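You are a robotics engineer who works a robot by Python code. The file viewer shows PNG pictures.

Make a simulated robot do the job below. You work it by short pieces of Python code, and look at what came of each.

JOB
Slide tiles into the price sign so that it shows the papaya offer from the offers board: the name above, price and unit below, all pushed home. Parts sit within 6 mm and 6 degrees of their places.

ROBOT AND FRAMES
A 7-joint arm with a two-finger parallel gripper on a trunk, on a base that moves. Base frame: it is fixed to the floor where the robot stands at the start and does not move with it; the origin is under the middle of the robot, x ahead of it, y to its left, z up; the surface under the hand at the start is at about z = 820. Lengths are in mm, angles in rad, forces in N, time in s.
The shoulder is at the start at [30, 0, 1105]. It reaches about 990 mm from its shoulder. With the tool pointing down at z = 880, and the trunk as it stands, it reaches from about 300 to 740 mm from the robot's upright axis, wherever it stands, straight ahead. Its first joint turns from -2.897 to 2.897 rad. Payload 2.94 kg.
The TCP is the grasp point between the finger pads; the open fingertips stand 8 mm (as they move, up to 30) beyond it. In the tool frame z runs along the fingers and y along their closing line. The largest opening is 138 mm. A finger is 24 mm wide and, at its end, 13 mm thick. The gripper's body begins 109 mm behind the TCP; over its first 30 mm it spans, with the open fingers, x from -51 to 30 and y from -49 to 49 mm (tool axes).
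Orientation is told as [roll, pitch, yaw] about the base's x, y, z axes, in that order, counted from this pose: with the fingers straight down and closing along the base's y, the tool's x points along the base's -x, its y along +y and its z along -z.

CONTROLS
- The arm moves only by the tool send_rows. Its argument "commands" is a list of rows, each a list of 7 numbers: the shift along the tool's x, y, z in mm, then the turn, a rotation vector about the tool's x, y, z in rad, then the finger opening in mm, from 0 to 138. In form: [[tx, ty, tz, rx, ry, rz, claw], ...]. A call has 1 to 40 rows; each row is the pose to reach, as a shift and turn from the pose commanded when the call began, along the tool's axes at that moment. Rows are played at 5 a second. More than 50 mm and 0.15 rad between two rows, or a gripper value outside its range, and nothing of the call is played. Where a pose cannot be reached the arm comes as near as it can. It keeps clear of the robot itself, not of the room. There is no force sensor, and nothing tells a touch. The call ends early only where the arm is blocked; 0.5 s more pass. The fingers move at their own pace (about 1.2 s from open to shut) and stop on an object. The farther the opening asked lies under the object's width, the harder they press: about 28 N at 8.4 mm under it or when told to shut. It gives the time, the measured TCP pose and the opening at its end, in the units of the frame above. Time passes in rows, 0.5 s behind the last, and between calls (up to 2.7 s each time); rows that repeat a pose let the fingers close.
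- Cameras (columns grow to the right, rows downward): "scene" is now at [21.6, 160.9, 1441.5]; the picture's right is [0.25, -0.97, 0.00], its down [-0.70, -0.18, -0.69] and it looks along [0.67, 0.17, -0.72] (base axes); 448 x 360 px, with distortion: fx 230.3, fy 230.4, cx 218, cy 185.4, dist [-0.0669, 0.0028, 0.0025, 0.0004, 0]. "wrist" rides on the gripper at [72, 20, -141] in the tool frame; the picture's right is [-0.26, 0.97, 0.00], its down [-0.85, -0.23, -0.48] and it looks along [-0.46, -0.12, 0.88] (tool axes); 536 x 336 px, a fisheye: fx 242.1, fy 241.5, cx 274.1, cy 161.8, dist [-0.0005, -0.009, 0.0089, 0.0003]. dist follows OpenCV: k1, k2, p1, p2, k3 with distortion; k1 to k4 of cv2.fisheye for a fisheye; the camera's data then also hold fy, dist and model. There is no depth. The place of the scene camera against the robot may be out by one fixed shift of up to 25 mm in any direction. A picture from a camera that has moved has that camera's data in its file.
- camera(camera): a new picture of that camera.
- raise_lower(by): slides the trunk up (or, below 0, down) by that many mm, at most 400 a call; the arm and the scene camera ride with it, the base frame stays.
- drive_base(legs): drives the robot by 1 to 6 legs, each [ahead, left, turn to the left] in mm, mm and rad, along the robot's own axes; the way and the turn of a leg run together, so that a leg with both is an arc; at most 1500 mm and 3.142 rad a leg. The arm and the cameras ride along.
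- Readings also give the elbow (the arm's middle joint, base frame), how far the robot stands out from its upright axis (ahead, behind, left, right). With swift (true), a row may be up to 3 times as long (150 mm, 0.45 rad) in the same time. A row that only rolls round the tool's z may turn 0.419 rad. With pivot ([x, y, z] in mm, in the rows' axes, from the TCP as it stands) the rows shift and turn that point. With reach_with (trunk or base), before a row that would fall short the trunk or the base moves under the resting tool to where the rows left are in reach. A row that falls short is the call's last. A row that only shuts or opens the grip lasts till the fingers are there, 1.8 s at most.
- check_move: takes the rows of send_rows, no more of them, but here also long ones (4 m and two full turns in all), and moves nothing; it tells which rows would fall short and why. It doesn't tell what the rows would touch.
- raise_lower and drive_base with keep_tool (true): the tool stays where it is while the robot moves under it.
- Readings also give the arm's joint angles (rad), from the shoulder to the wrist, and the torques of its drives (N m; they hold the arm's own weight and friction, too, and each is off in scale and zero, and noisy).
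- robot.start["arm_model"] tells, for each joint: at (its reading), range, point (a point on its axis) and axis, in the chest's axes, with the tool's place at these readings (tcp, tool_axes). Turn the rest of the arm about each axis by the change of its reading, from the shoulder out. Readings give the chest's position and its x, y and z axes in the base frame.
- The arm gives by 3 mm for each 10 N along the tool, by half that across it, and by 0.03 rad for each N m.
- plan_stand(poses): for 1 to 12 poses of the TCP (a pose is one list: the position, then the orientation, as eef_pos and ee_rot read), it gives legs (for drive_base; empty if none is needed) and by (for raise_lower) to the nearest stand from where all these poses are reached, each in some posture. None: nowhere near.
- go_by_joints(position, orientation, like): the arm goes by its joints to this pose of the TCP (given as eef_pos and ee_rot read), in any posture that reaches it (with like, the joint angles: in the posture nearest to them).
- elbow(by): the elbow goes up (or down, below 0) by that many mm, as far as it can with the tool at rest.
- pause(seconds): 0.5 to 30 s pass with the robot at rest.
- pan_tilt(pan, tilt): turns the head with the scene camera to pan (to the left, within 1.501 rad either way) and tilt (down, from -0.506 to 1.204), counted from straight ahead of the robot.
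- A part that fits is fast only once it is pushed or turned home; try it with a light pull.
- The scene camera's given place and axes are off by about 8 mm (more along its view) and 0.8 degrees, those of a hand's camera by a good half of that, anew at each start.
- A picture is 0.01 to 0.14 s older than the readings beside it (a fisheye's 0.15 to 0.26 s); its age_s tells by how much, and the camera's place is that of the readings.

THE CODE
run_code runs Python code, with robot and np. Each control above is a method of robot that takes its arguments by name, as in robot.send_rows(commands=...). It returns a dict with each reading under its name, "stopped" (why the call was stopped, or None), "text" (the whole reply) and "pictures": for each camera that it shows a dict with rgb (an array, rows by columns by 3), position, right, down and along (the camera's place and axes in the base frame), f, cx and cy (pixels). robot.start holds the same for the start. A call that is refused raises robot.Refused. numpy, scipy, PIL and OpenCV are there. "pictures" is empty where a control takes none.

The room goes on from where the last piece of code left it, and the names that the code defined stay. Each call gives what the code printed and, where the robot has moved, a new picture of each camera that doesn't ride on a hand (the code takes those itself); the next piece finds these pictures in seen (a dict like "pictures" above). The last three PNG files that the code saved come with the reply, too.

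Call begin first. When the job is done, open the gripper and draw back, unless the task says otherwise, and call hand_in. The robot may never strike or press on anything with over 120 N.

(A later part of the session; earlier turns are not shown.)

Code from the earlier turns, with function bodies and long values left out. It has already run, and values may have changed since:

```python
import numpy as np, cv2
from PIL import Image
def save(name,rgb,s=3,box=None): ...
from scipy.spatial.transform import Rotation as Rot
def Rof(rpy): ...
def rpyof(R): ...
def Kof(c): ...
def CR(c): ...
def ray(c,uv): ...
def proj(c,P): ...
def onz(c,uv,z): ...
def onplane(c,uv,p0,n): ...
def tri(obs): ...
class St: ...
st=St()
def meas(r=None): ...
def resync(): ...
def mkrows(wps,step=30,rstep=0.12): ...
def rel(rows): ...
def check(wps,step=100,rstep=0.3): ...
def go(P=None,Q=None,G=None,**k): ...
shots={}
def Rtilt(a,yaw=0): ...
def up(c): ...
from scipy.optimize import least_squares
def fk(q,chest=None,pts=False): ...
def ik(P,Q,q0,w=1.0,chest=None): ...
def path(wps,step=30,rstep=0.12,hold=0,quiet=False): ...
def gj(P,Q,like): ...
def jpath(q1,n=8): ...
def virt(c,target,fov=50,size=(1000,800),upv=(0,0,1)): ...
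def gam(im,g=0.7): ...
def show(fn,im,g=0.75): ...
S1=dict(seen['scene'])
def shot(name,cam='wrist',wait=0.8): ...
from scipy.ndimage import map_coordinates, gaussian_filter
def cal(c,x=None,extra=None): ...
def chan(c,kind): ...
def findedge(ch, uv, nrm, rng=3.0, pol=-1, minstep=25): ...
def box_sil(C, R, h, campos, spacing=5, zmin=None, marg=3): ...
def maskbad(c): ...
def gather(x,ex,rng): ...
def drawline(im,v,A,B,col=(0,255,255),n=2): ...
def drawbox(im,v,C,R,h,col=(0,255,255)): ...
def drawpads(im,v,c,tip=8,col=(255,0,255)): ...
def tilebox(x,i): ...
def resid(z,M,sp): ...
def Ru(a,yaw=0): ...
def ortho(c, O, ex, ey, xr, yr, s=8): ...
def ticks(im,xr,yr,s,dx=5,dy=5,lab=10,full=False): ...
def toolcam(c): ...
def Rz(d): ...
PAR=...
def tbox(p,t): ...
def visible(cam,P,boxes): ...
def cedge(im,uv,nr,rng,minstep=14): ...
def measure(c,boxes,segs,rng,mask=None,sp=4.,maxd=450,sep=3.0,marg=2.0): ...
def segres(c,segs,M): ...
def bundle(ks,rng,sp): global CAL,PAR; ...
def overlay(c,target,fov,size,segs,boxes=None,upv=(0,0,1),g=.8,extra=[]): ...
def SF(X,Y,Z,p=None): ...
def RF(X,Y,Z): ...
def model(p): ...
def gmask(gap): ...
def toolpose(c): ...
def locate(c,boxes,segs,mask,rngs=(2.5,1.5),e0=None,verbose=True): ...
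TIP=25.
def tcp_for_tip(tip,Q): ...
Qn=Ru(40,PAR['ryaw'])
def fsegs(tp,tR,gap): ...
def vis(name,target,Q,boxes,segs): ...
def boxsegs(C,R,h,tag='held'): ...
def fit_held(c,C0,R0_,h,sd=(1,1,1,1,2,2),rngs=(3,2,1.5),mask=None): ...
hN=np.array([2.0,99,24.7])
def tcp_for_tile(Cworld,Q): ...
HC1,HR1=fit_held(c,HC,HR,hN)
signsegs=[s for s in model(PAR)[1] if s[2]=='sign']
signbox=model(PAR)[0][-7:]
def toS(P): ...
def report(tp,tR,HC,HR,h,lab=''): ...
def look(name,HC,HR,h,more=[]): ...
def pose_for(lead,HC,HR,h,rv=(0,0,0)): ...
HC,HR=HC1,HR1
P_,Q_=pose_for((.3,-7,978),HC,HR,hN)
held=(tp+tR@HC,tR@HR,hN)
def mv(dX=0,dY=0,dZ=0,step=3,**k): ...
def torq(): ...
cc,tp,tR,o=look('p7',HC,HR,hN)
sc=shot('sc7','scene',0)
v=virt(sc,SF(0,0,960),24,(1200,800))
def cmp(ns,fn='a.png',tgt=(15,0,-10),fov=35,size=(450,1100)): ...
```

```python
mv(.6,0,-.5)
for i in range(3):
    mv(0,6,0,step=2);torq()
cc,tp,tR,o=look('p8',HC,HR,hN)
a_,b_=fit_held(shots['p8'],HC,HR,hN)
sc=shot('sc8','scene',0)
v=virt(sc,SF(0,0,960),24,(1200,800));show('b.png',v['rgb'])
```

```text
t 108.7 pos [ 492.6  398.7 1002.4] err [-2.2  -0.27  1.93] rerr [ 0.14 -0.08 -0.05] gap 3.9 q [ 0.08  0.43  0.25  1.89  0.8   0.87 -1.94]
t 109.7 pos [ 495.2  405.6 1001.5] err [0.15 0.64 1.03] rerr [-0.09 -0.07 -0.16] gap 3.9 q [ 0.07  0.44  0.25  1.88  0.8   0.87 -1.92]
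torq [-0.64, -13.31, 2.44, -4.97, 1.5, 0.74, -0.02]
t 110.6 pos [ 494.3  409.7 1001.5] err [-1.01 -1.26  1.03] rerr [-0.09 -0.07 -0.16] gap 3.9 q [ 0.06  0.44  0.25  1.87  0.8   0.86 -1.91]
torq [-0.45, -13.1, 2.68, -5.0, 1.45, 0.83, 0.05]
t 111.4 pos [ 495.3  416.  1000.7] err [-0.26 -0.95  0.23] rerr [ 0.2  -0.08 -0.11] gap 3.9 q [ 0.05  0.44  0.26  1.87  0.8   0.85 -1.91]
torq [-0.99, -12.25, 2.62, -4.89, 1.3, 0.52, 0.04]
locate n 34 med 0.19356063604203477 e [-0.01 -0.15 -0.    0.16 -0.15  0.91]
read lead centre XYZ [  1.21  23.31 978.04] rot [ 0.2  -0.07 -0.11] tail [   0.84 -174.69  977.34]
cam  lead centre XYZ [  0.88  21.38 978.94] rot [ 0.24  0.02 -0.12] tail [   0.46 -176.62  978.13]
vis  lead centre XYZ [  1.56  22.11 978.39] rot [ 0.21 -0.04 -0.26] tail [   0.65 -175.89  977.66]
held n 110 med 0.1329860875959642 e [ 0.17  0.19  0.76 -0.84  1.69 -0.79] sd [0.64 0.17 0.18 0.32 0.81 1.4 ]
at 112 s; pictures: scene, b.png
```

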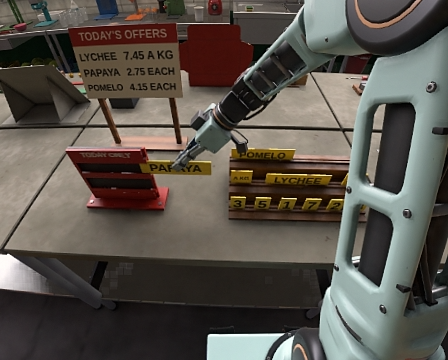

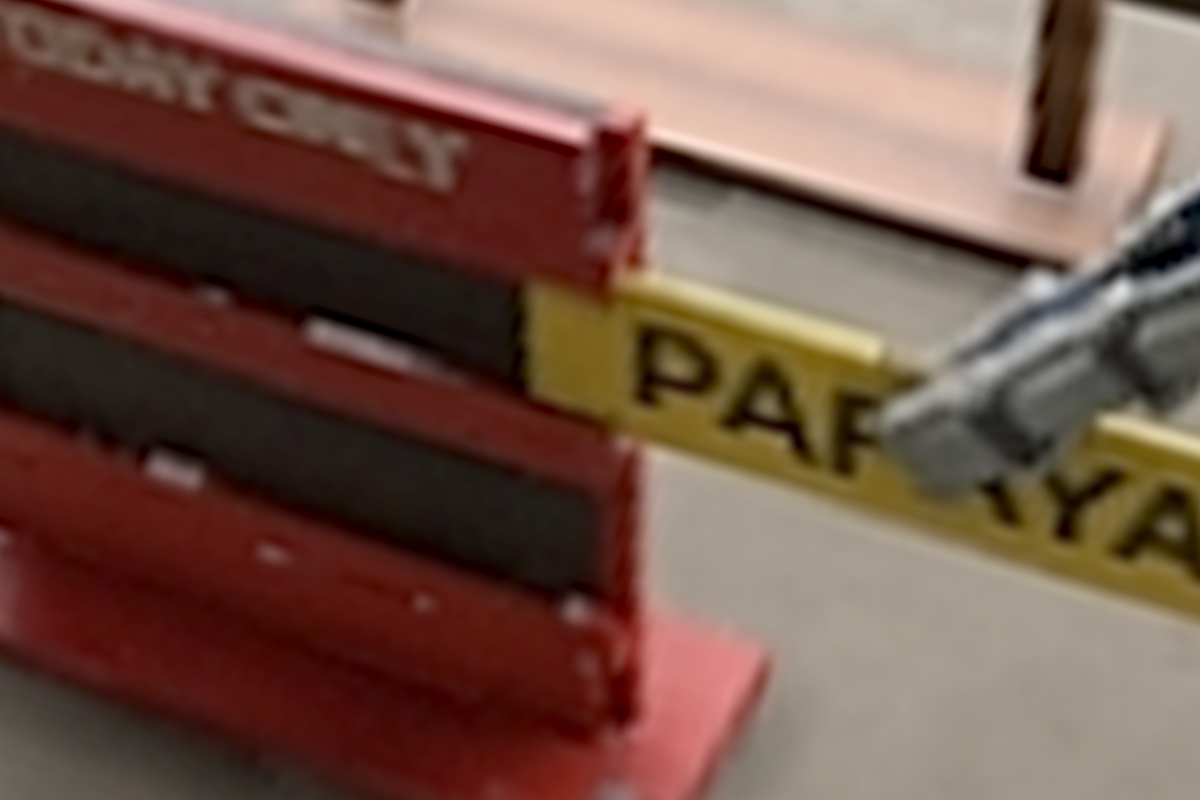

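```python
def tipS(tp=None,tR=None):
    if tp is None: tp,tR=meas()
    a=toS(tp+tR@[-12,0,TIP]);b=toS(tp+tR@[12,0,TIP]);print('tip upper/lead corner',a,'lower corner',b);return a,b
for i in range(3):
    mv(0,19,0,step=4);torq()
cc,tp,tR,o=look('p9',HC,HR,hN);tipS(tp,tR)
a_,b_=fit_held(shots['p9'],HC,HR,hN)
sc=shot('sc9','scene',0)
v=virt(sc,SF(0,0,960),24,(1200,800));show('b.png',v['rgb'])
cmp(['p8','p9'],tgt=(25,0,-20))
```

```text
t 113.6 pos [ 496.4  435.1 1001.3] err [ 0.03 -0.83  0.83] rerr [-0.03 -0.11 -0.14] gap 3.9 q [ 0.01  0.45  0.27  1.85  0.8   0.83 -1.87]
torq [-0.22, -13.23, 2.65, -4.73, 1.47, 0.55, -0.03]
t 114.8 pos [496.7 453.1 999.3] err [-0.48 -1.82 -1.17] rerr [-0.03 -0.11 -0.14] gap 3.9 q [-0.02  0.46  0.28  1.84  0.8   0.81 -1.84]
torq [-0.6, -13.51, 2.26, -4.93, 1.25, 0.39, -0.01]
t 116.2 pos [ 497.6  474.4 1000.7] err [-0.39  0.5   0.23] rerr [ 0.14 -0.08  0.01] gap 3.9 q [-0.05  0.48  0.29  1.82  0.79  0.78 -1.8 ]
torq [-0.79, -13.52, 2.96, -4.69, 1.24, 0.29, 0.05]
locate n 64 med 0.21123127129299718 e [ 0.01 -0.06  0.01  0.16 -1.12  1.73]
read lead centre XYZ [  0.69  81.73 978.02] rot [ 0.14 -0.07  0.01] tail [   0.72 -116.27  977.52]
cam  lead centre XYZ [  1.46  80.89 978.24] rot [ 0.27 -0.03 -0.17] tail [   0.87 -117.11  977.29]
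vis  lead centre XYZ [  1.56  82.06 976.48] rot [ 0.25 -0.04 -0.23] tail [   0.76 -115.93  975.62]
tip upper/lead corner [  0.9   -7.8  987.58] lower corner [  1.   -26.14 972.11]
held n 115 med 0.14651828781365955 e [-0.36  0.22  0.73 -0.95  0.54 -0.71] sd [0.65 0.17 0.17 0.3  0.77 1.39]
at 117 s; pictures: scene, b.png, a.png
```

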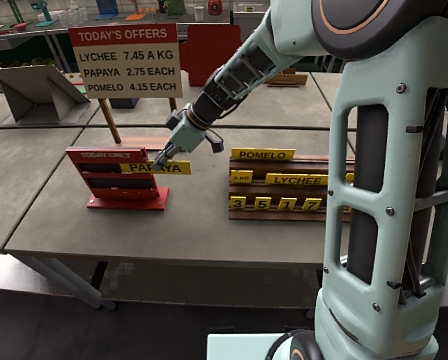

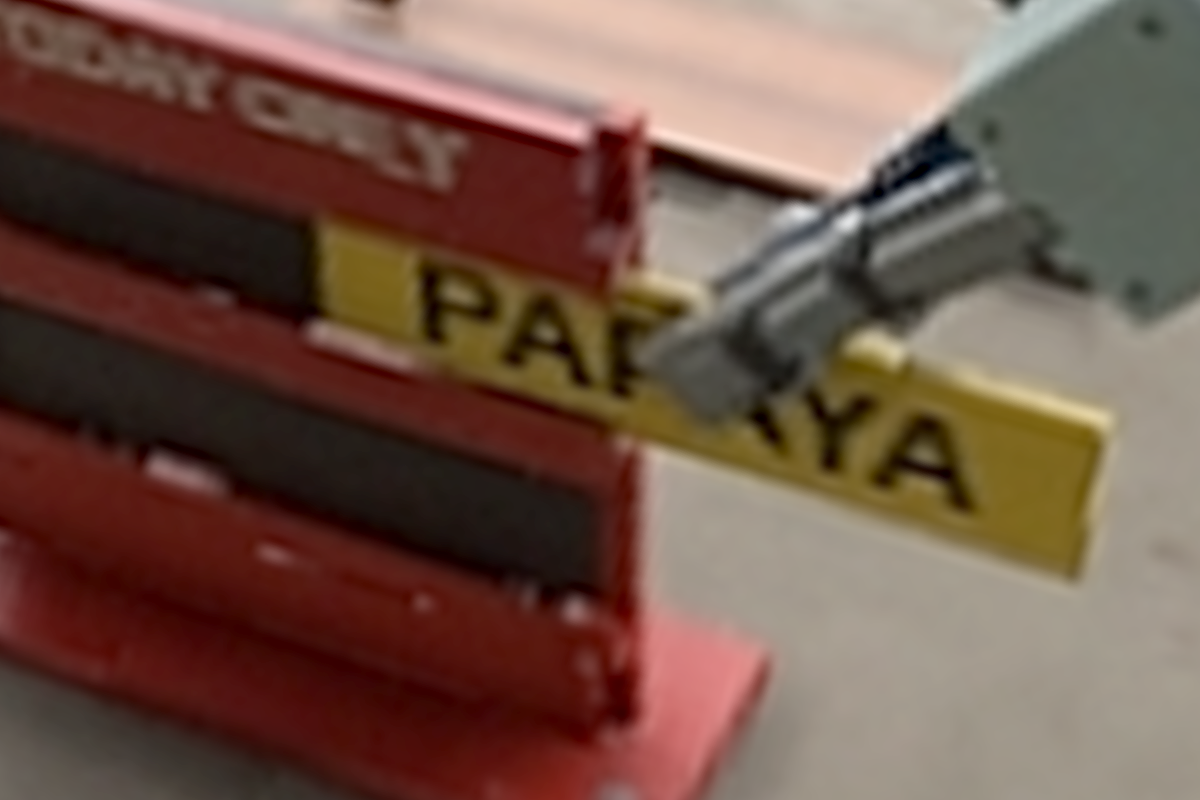

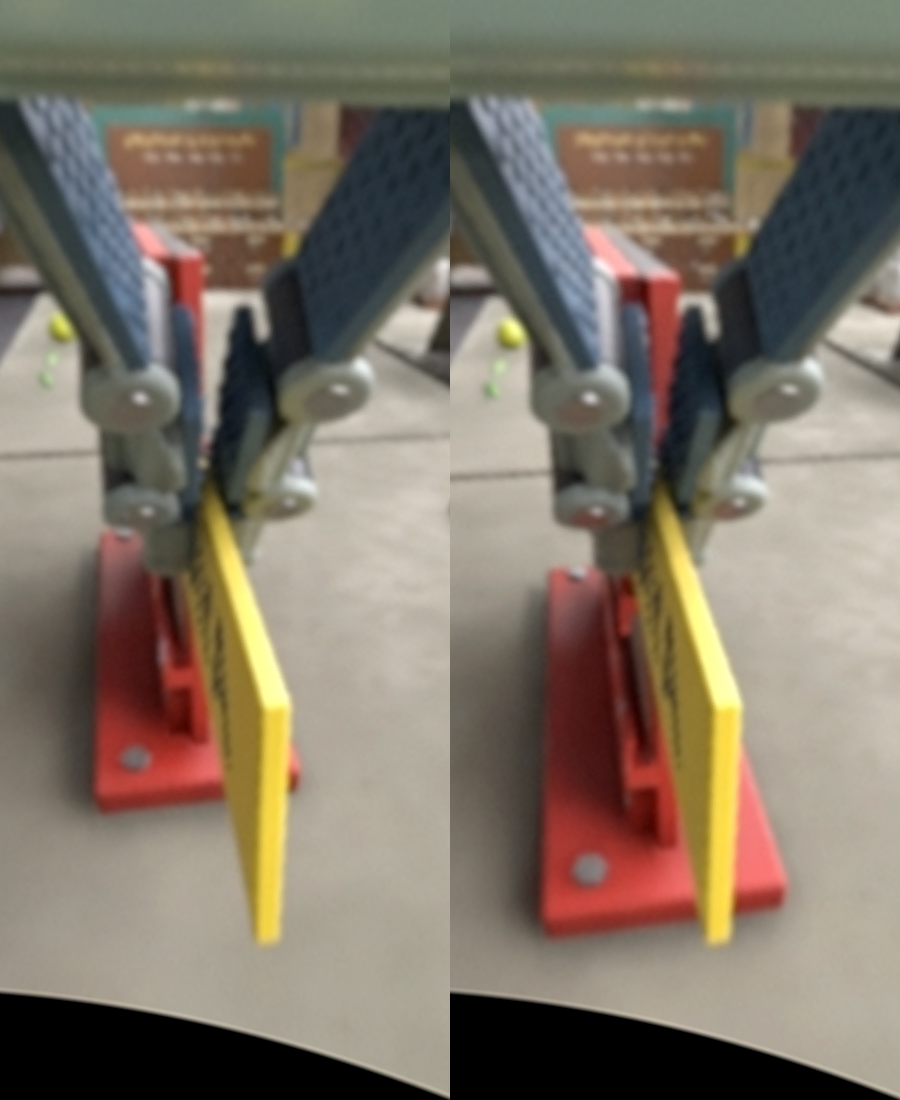

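```python
def proj_r(c,P): return proj(c,P)
NOM=np.zeros((360,448),bool);NOM[:5]=NOM[-5:]=True;NOM[:,:5]=NOM[:,-5:]=True
def scal(c,e):
    R=CR(c);R2=R@Rot.from_rotvec(np.radians(e[:3])).as_matrix();d=dict(c);d['position']=c['position']+R@e[3:];d['right'],d['down'],d['along']=R2.T;return d
# hand-picked ties between the wrist-based model and the head picture S1 (arm out of the way)
v=virt(S1,(500,280,900),75,(1500,700));
bx,sg=model(PAR)
Image.fromarray(overlay(S1,(500,280,900),75,(1500,700),sg,bx)).save('a.png')
```

```text
at 117 s; pictures: a.png
```

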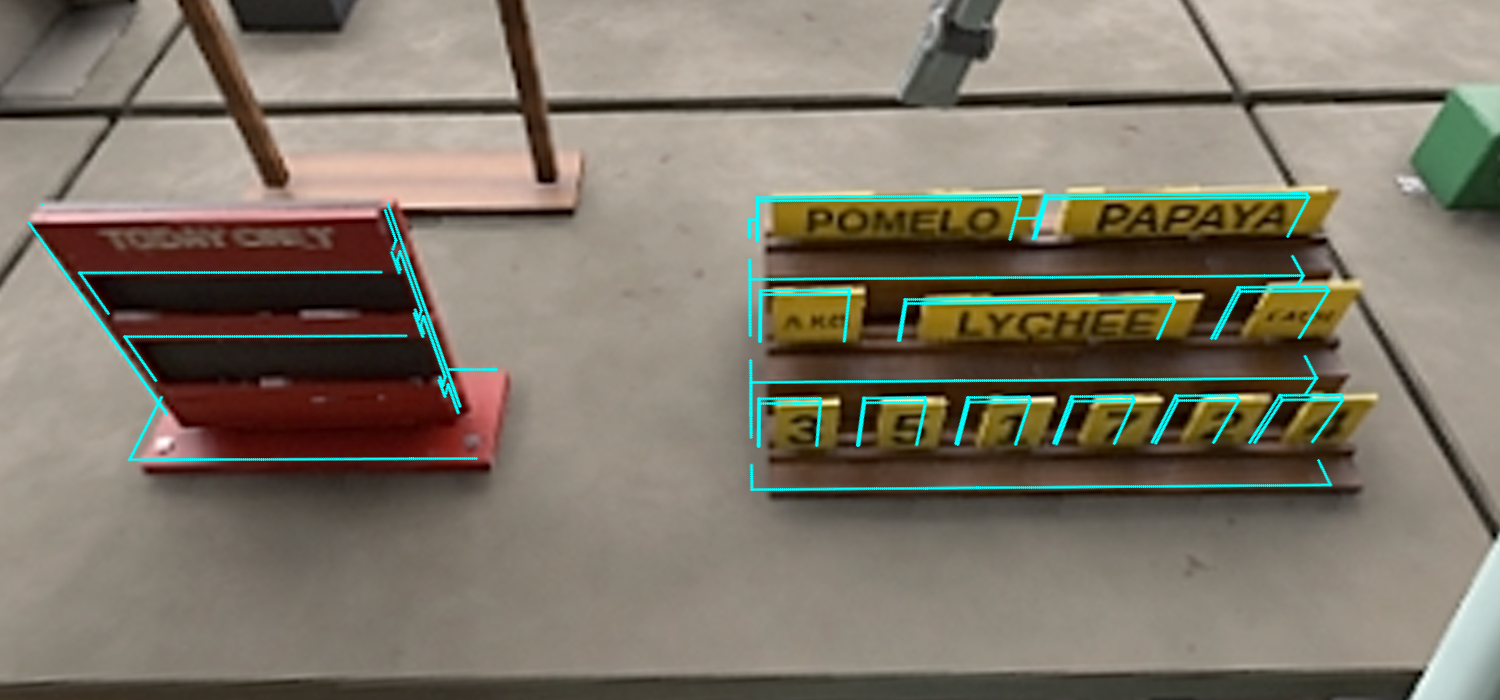

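```python
pairs=[(RF(0,PAR['ry0'],830),(1360,486)),(RF(0,PAR['ry1'],830),(769,491)),
 (tbox(PAR,'P')[0]+Rz(PAR['ryaw'])@[0,-99,25],(1338,189)),(tbox(PAR,'Po')[0]+Rz(PAR['ryaw'])@[0,99,25],(773,194)),
 (tbox(PAR,'4')[0]+Rz(PAR['ryaw'])@[0,-22,30],(1377,396)),(SF(PAR['bx0'],PAR['by1'],836),(141,462)),(SF(PAR['bx0'],PAR['by0'],836),(491,462)),(SF(PAR['bx1'],PAR['by0'],836),(510,372)),(SF(-6,216,1040),(33,214))]
Pw=np.array([a for a,b in pairs]);uvn=np.array([proj(S1,S1['position']+100*ray(v,b)) for a,b in pairs])
s=least_squares(lambda e:np.r_[(proj(scal(S1,e),Pw)-uvn).ravel(),e/np.array([1,1,1,15,15,15])*.5],np.zeros(6));SE=s.x;print(SE,s.fun)
for rng in(1.5,1.2):
    M=measure(scal(S1,SE),bx,sg,rng,NOM,sp=2,maxd=2000,sep=1.2)
    s=least_squares(lambda e:np.r_[segres(scal(S1,e),sg,M),e/np.array([1,1,1,15,15,15])*.5],SE,loss='soft_l1',f_scale=.3);SE=s.x;print(len(M),SE,np.median(np.abs(s.fun)))
Image.fromarray(overlay(scal(S1,SE),(500,280,900),75,(1500,700),sg,bx)).save('a.png')
def fingerboxes(tp,tR,gap):
    return [(tp+tR@np.array([0,s_*(gap/2+6.5),TIP-15]),tR,np.array([12,6.5,15])) for s_ in(-1,1)]
fb=fingerboxes(tp,tR,3.9);held=(tp+tR@HC,tR@HR,hN)
Image.fromarray(overlay(scal(shots['sc9'],SE),SF(0,0,960),24,(1200,800),signsegs+boxsegs(*held,tag='t')+boxsegs(*fb[0])+boxsegs(*fb[1]),signbox+fb+[held])).save('b.png')
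```

```text
[ 0.36 -0.46  0.08 -6.85  4.68 14.64] [ 0.74  0.03  0.12  0.04 -0.24  0.16  0.55  0.17 -0.35 -0.08 -0.76 -0.26 -0.52 -0.59 -0.32 -0.68  0.64  1.03  0.18 -0.23  0.04 -0.23  0.16  0.49]
404 [ 0.14 -0.68  0.35 -2.77  0.87 16.22] 0.13232746728191574
399 [ 0.06 -0.68  0.34 -2.85 -0.19 16.37] 0.12899084536588815
at 117 s; pictures: a.png, b.png
```

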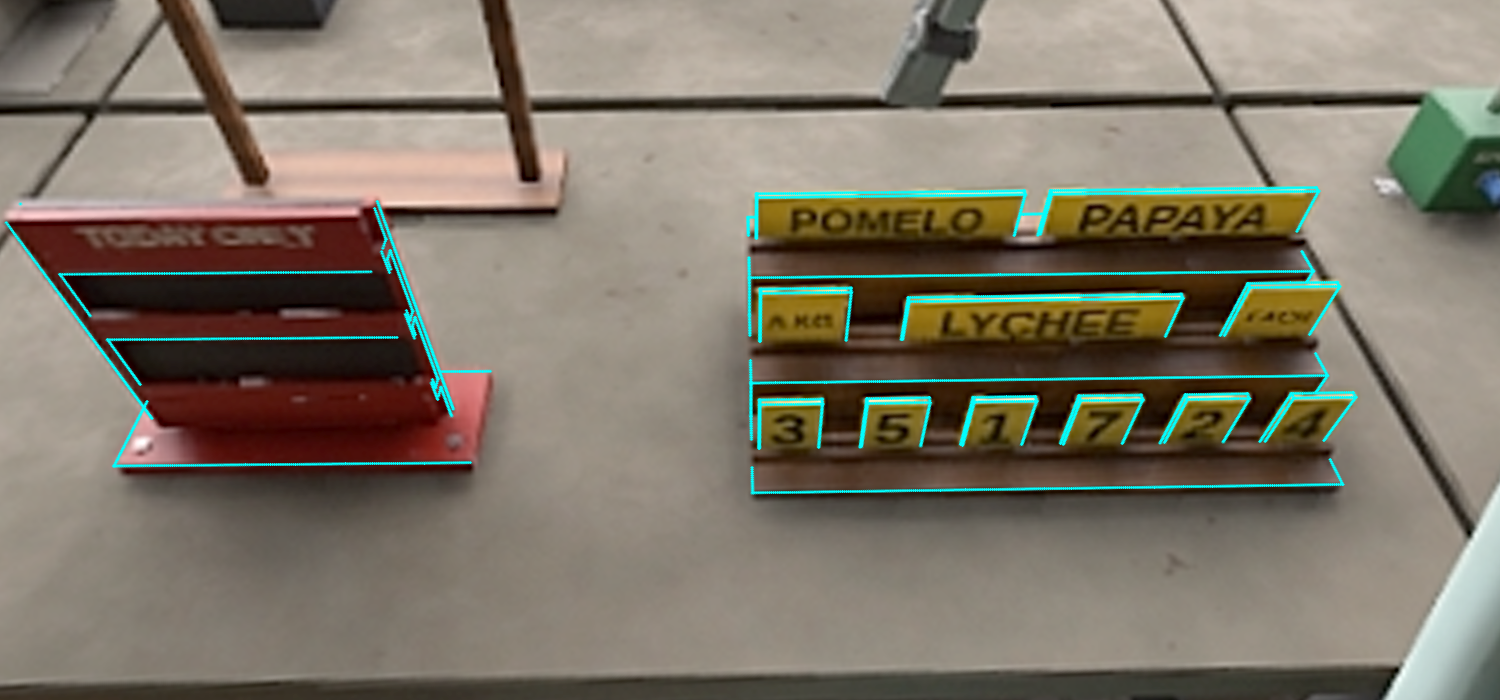

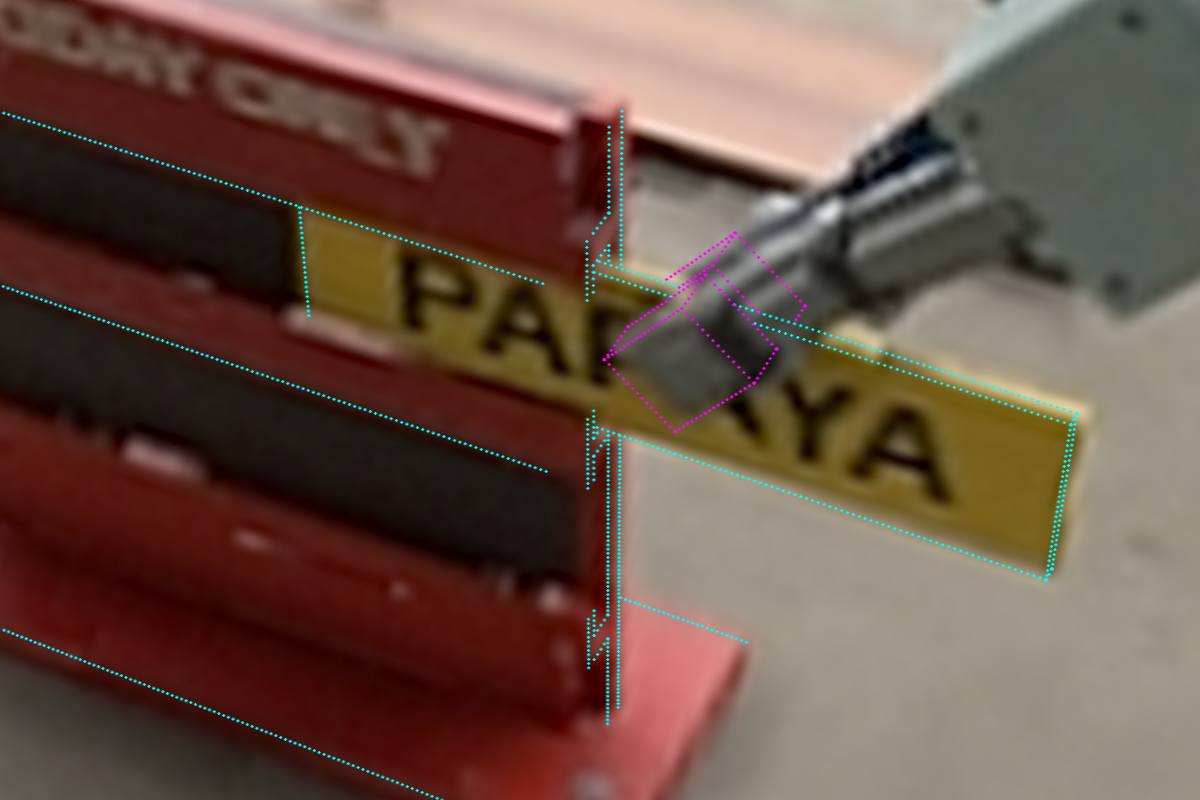

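```python
go(G=24.,hold=1)
mv(0,-128,0,step=15)
c=shot('p10');cc=locate(c,signbox,signsegs,gmask(c['gap']));tp,tR=toolpose(cc);tipS(tp,tR)
def scene_view(name,target=(0,40,960),fov=28,extra=[],fn='b.png',size=(1300,750)):
    sc=shot(name,'scene',0)
    im=overlay(scal(sc,SE),SF(*target),fov,size,extra,None,g=.75);Image.fromarray(im).save(fn);return sc
scene_view('sc10',(0,-20,960),32)
show('a.png',virt(cc,SF(0,-80,970),40,(700,1000))['rgb'])
```

```text
t 117.8 pos [ 497.4  474.6 1000.7] err [-0.59  0.7   0.23] rerr [ 0.14 -0.08  0.01] gap 24.1 q [-0.05  0.48  0.29  1.82  0.79  0.78 -1.8 ]
t 120.1 pos [ 492.4  346.2 1000.8] err [-0.14  0.18  0.33] rerr [ 0.31 -0.17 -0.18] gap 24.1 q [ 0.16  0.42  0.2   1.91  0.79  0.95 -2.03]
locate n 58 med 0.25273193850765 e [ 0.06  0.03  0.08  0.25 -0.61  0.3 ]
tip upper/lead corner [   0.37 -137.74  988.6 ] lower corner [   0.52 -156.09  973.14]
at 121 s; pictures: scene, b.png, a.png
```

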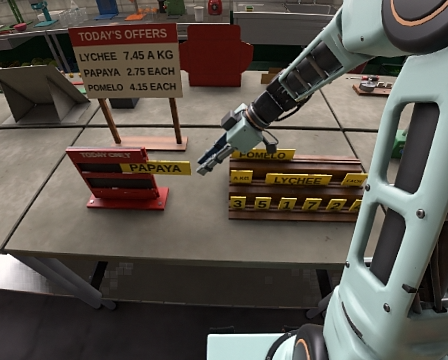

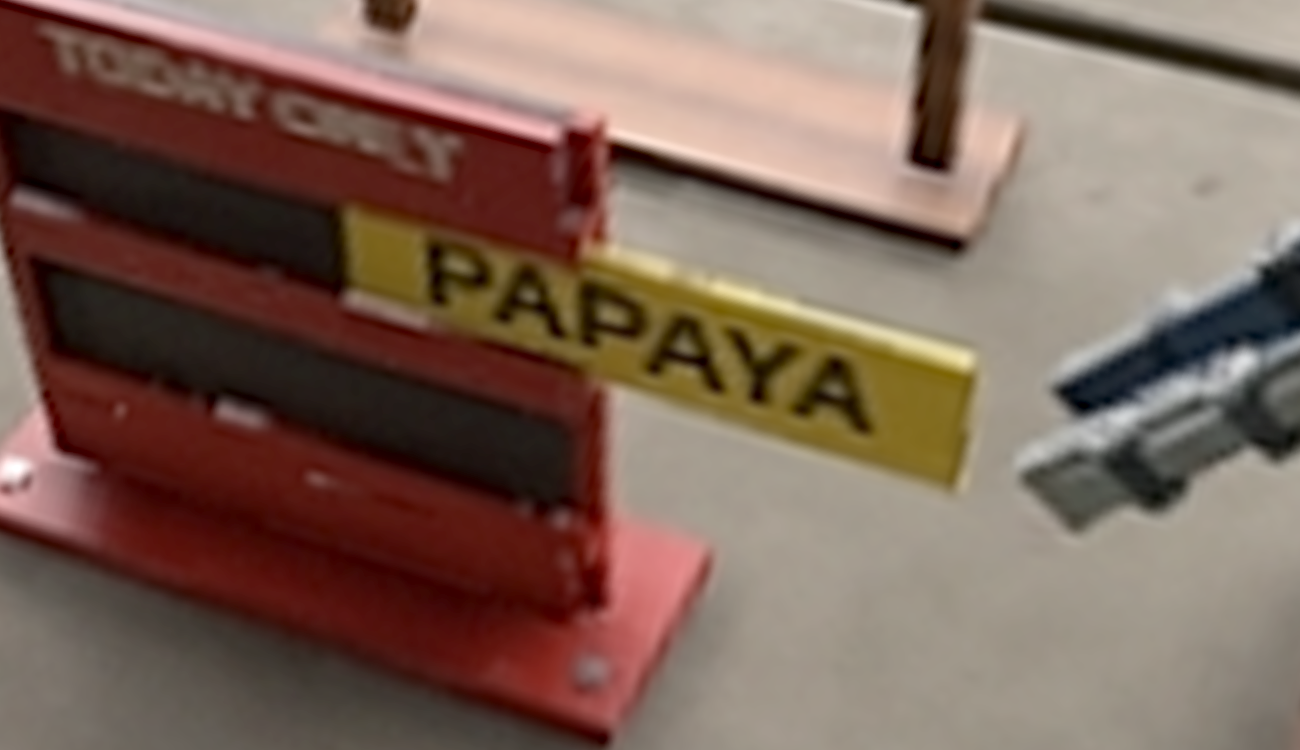

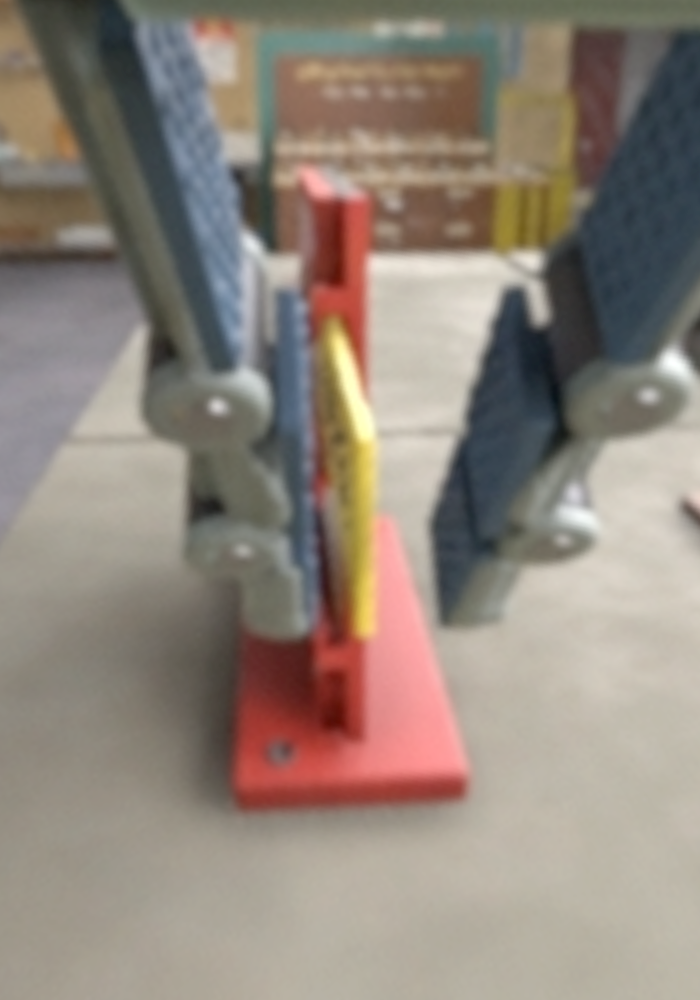

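```python
v=virt(cc,SF(0,-80,970),40,(700,1000))
for uv in((366,440),(366,636)): print(toS(onplane(v,uv,SF(0,-118,0),Rz(PAR['syaw'])[:,1])))
Qp=Ru(45,PAR['syaw']);PG=24.
def push_pose(padX,Y,Z,Q=None):
    Q=Qp if Q is None else Q
    # front finger's pad face at padX, its leading tip corner at Y,Z ; front finger is tool +y
    return SF(padX,Y,Z)-Q@np.array([-12,PG/2,TIP])
print(Qp[:,1])
def padS(tp,tR,gap):
    a=toS(tp+tR@[-12,gap/2,TIP]);print('front pad lead corner',a);return a
go(push_pose(6,-132,978),Qp,PG,step=8)
c=shot('p11');cc=locate(c,signbox,signsegs,gmask(c['gap']));padS(*toolpose(cc),c['gap']);torq()
go(push_pose(6,-100,978),step=4);torq()
scene_view('sc11',(0,0,960),32)
```

```text
[   0.82 -118.    998.92]
[   1.11 -118.    949.87]
[-1.    0.04  0.  ]
t 122.0 pos [509.6 348.5 987.6] err [ 0.16 -0.7   0.41] rerr [-0.07  0.21  0.31] gap 24.1 q [ 0.2   0.51  0.23  1.86  0.86  0.97 -2.12]
locate n 36 med 0.13514811219295164 e [ 0.05 -0.05 -0.   -0.45 -0.75  0.55]
front pad lead corner [   5.17 -133.52  977.66]
torq [-0.5, -13.03, 2.28, -4.22, 1.18, 0.99, 0.03]
t 124.7 pos [511.2 381.  987.7] err [ 0.4  -0.17  0.51] rerr [-0.07  0.21  0.19] gap 24.1 q [ 0.15  0.52  0.25  1.85  0.88  0.92 -2.07]
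torq [-0.45, -12.96, 2.36, -4.26, 1.21, 0.84, -0.03]
at 125 s; pictures: scene, b.png
```

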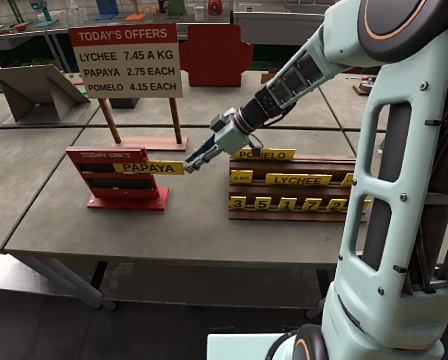

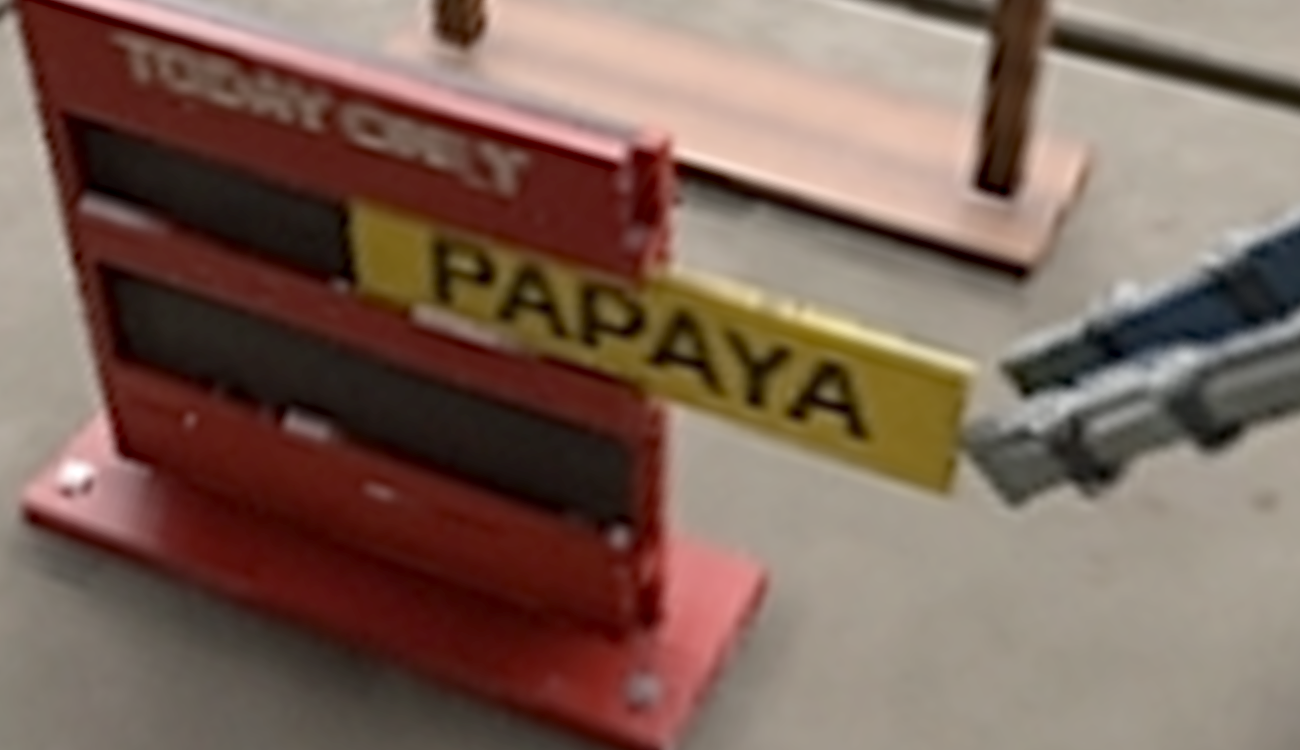

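```python
go(push_pose(5.5,-10,978),step=6);torq()
scene_view('sc12',(0,70,960),28)
go(push_pose(5.5,-15,978),step=5)
go(push_pose(2.2,-13,978),step=3)
c=shot('p12');cc=locate(c,signbox,signsegs,gmask(c['gap']));tp,tR=toolpose(cc);padS(tp,tR,c['gap']);padS(*toolpose(cal(c)),c['gap']);padS(c['tp'],c['tR'],c['gap'])
Image.fromarray(overlay(cc,SF(0,0,960),35,(800,1100),signsegs+fsegs(tp,tR,c['gap']),signbox)).save('a.png')
```

```text
t 128.3 pos [515.2 470.5 986. ] err [ 1.06 -0.61 -1.19] rerr [-0.07  0.21  0.19] gap 24.1 q [ 0.01  0.56  0.31  1.8   0.9   0.79 -1.94]
torq [-0.48, -13.83, 3.18, -4.53, 1.18, 0.76, 0.02]
t 128.9 pos [513.7 463.8 988.1] err [-0.22 -2.31  0.91] rerr [-0.07  0.21  0.19] gap 24.1 q [ 0.02  0.55  0.31  1.8   0.9   0.8  -1.95]
t 129.7 pos [511.6 468.2 987.4] err [ 0.89 -0.05  0.21] rerr [-0.07  0.21  0.19] gap 24.1 q [ 0.02  0.55  0.31  1.81  0.9   0.79 -1.95]
locate n 129 med 0.09220613930381272 e [ 0.01 -0.05  0.01 -0.21 -0.56  2.89]
front pad lead corner [  2.41 -12.13 978.1 ]
front pad lead corner [  1.83 -14.65 979.6 ]
front pad lead corner [  3.12 -13.06 978.21]
at 131 s; pictures: scene, b.png, a.png
```

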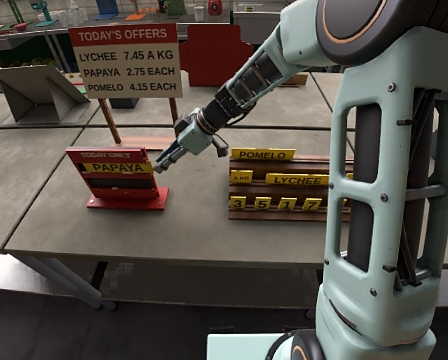

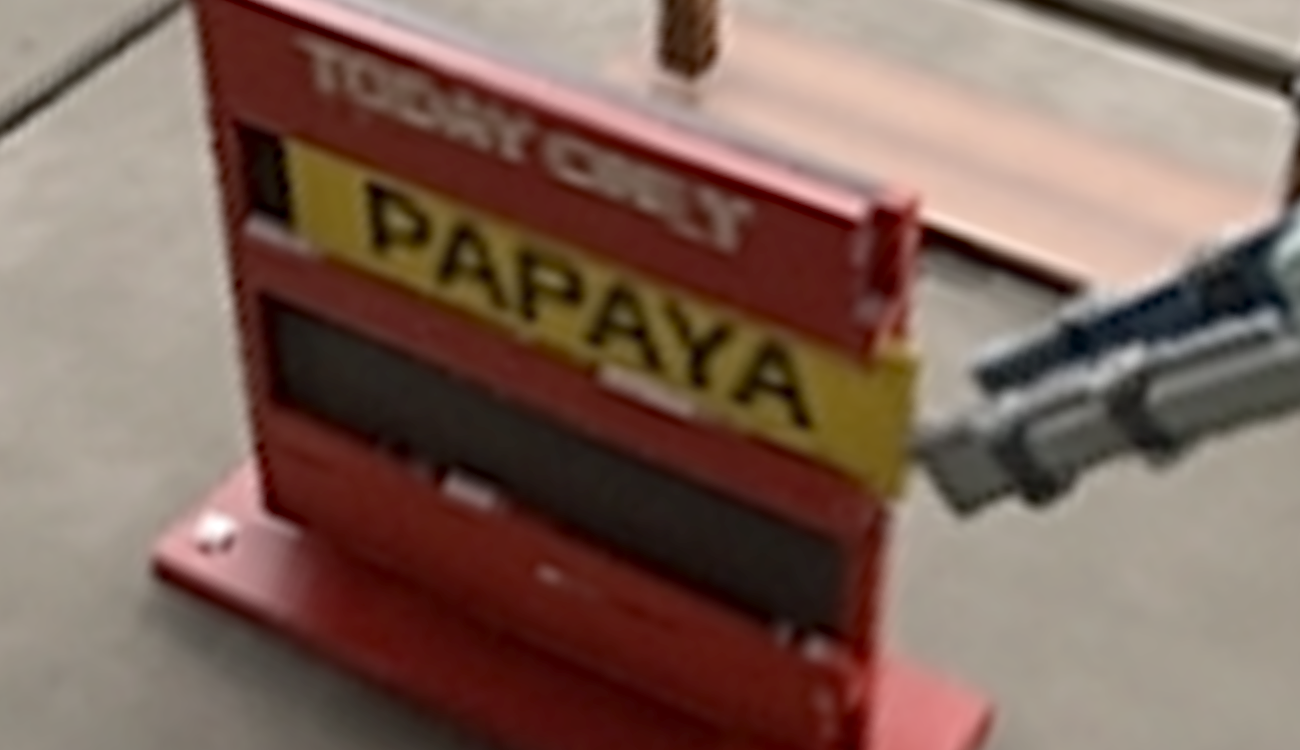

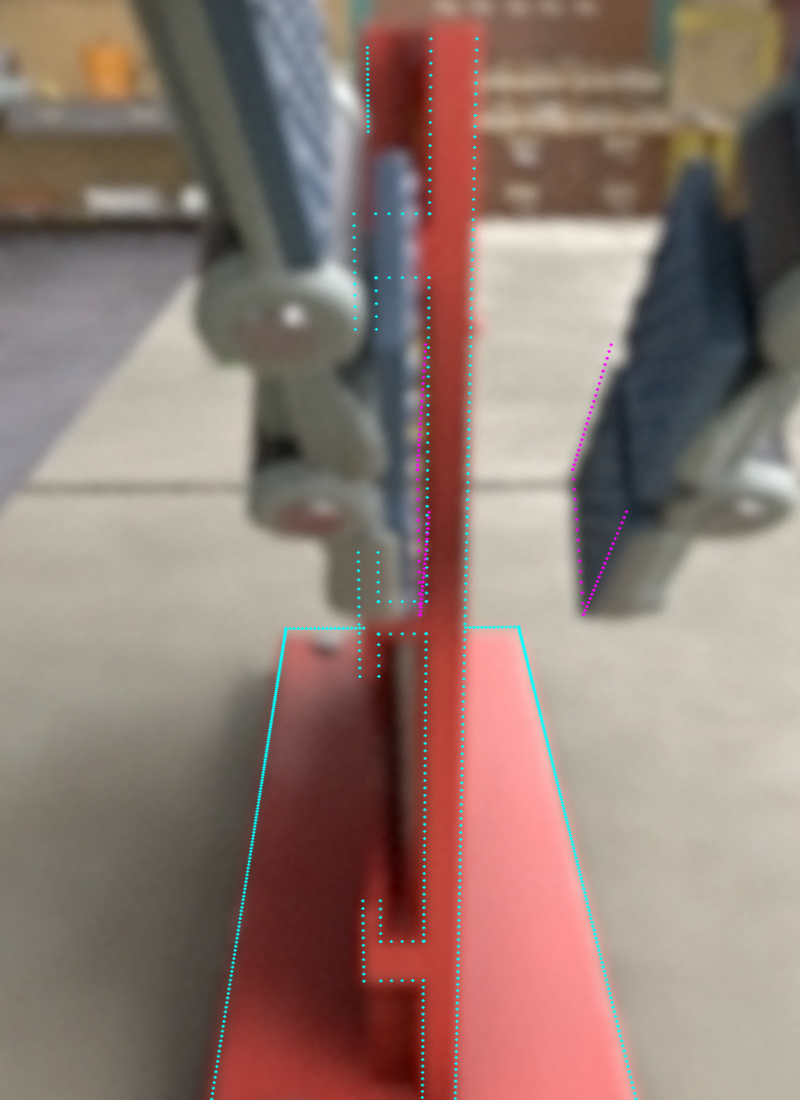

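```python
def signface(sc,X=-2,xr_=(-230,40),yr_=(870,1015),s=5):
    return ticks(gam(ortho(scal(sc,SE),SF(X,0,0),-Rz(PAR['syaw'])[:,1],(0,0,1),xr_,yr_,s),.75),xr_,yr_,s)
def lead_edge(sc,Z,lo,hi):
    c=scal(sc,SE);Y=np.arange(lo,hi,.25);im=c['rgb'].astype(float);ch=im[...,1]*.5+im[...,0]*.5-im[...,2]*.5
    pr=[]
    for z_ in np.arange(Z-10,Z+11,2):
        uv=proj(c,np.array([SF(-2,y,z_) for y in Y]));pr.append(map_coordinates(im[...,1],[uv[:,1],uv[:,0]],order=3))
    pr=np.mean(pr,0);g=-np.gradient(gaussian_filter(pr,4));i=np.argmax(g);return Y[i]
print(lead_edge(shots['sc12'],978,175,220))
ims=[]
for Y in(0,5,9):
    go(push_pose(1.8,Y,978),step=2.5);torq();padS(*meas(),24.1)
    sc=shot('tmp','scene',.5);print('lead',lead_edge(sc,978,175,220));ims.append(signface(sc,yr_=(940,1015)))
Image.fromarray(np.vstack(ims)).save('a.png')
```

```text
192.0
t 132.1 pos [511.9 481.2 988. ] err [ 1.03 -0.05  0.81] rerr [-0.07  0.21  0.31] gap 24.1 q [-0.01  0.56  0.32  1.8   0.9   0.78 -1.93]
torq [-0.7, -13.37, 3.3, -4.31, 1.22, 0.53, -0.01]
front pad lead corner [  2.61  -0.09 978.81]
lead 202.25
t 133.2 pos [511.5 485.7 987.7] err [ 0.42 -0.55  0.51] rerr [-0.07  0.21  0.19] gap 24.1 q [-0.01  0.56  0.32  1.79  0.9   0.77 -1.92]
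torq [-0.73, -13.51, 3.22, -4.67, 1.04, 0.52, 0.02]
front pad lead corner [  2.07   4.42 978.51]
lead 206.75
t 134.3 pos [510.8 487.4 988.5] err [-0.45 -2.85  1.31] rerr [-0.13  0.29  0.22] gap 24.1 q [-0.02  0.56  0.32  1.79  0.89  0.77 -1.91]
torq [-1.92, -13.5, 4.36, -5.28, 1.92, 0.29, 0.09]
front pad lead corner [  1.28   6.07 979.31]
lead 207.25
at 135 s; pictures: scene, a.png
```

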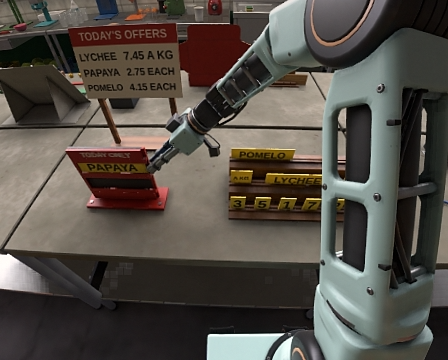

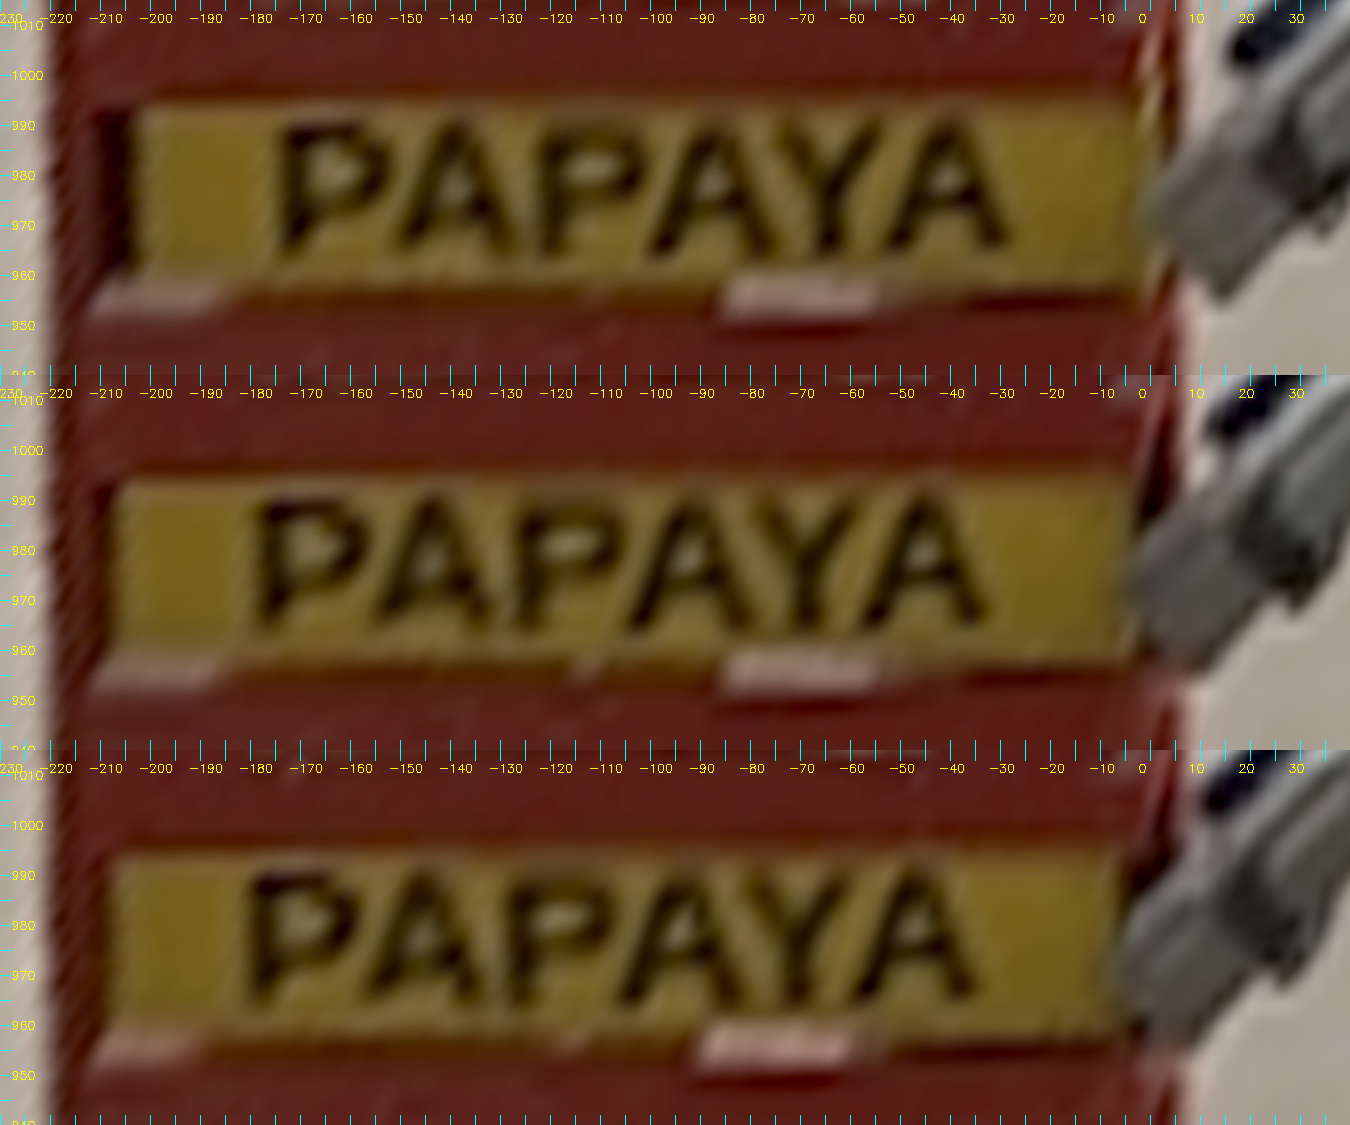

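```python
def shift_between(scA,scB,Z,Y0,Y1):
    f=lambda sc:ortho(scal(sc,SE),SF(-2,0,0),Rz(PAR['syaw'])[:,1],(0,0,1),(Y0,Y1),(Z-14,Z+14),4)[...,1].astype(np.float32)
    a,b=f(scA),f(scB);m=40;r_=cv2.matchTemplate(b,a[:,m:-m],cv2.TM_CCOEFF_NORMED)[0];return (np.argmax(r_)-m)/4
sA=shots['tmp']
go(push_pose(1.8,11.5,978),step=2.5);torq();padS(*meas(),24.1)
sB=shot('tmp','scene',.5);print('moved',shift_between(sA,sB,978,25,195))
go(push_pose(1.8,-5,978),step=4);torq()
go(push_pose(1.8,-50,985),step=15);torq()
sC=shot('nameDone','scene',.5);print('moved',shift_between(sB,sC,978,25,195))
Image.fromarray(np.vstack([signface(s_,yr_=(940,1015)) for s_ in(sA,sB,sC)])).save('a.png')
```

```text
t 135.2 pos [510.7 487.7 988.5] err [-0.66 -5.04  1.31] rerr [-0.13  0.29  0.22] gap 24.1 q [-0.02  0.56  0.32  1.79  0.89  0.77 -1.91]
torq [-3.79, -12.62, 6.7, -5.12, 2.37, 0.39, 0.14]
front pad lead corner [  1.17   6.37 979.31]
moved 0.0
t 137.2 pos [511.3 476.7 987.8] err [0.65 0.44 0.61] rerr [-0.01  0.2   0.25] gap 24.1 q [ 0.01  0.55  0.32  1.81  0.9   0.78 -1.93]
torq [-0.9, -13.29, 2.9, -4.79, 0.97, 0.78, 0.06]
t 138.4 pos [509.9 430.9 994. ] err [ 1.16 -0.4  -0.19] rerr [-0.01  0.2   0.25] gap 24.1 q [ 0.07  0.51  0.27  1.84  0.9   0.86 -2.  ]
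torq [-0.93, -13.19, 2.43, -4.76, 1.03, 0.93, 0.06]
moved 0.0
at 139 s; pictures: scene, a.png
```

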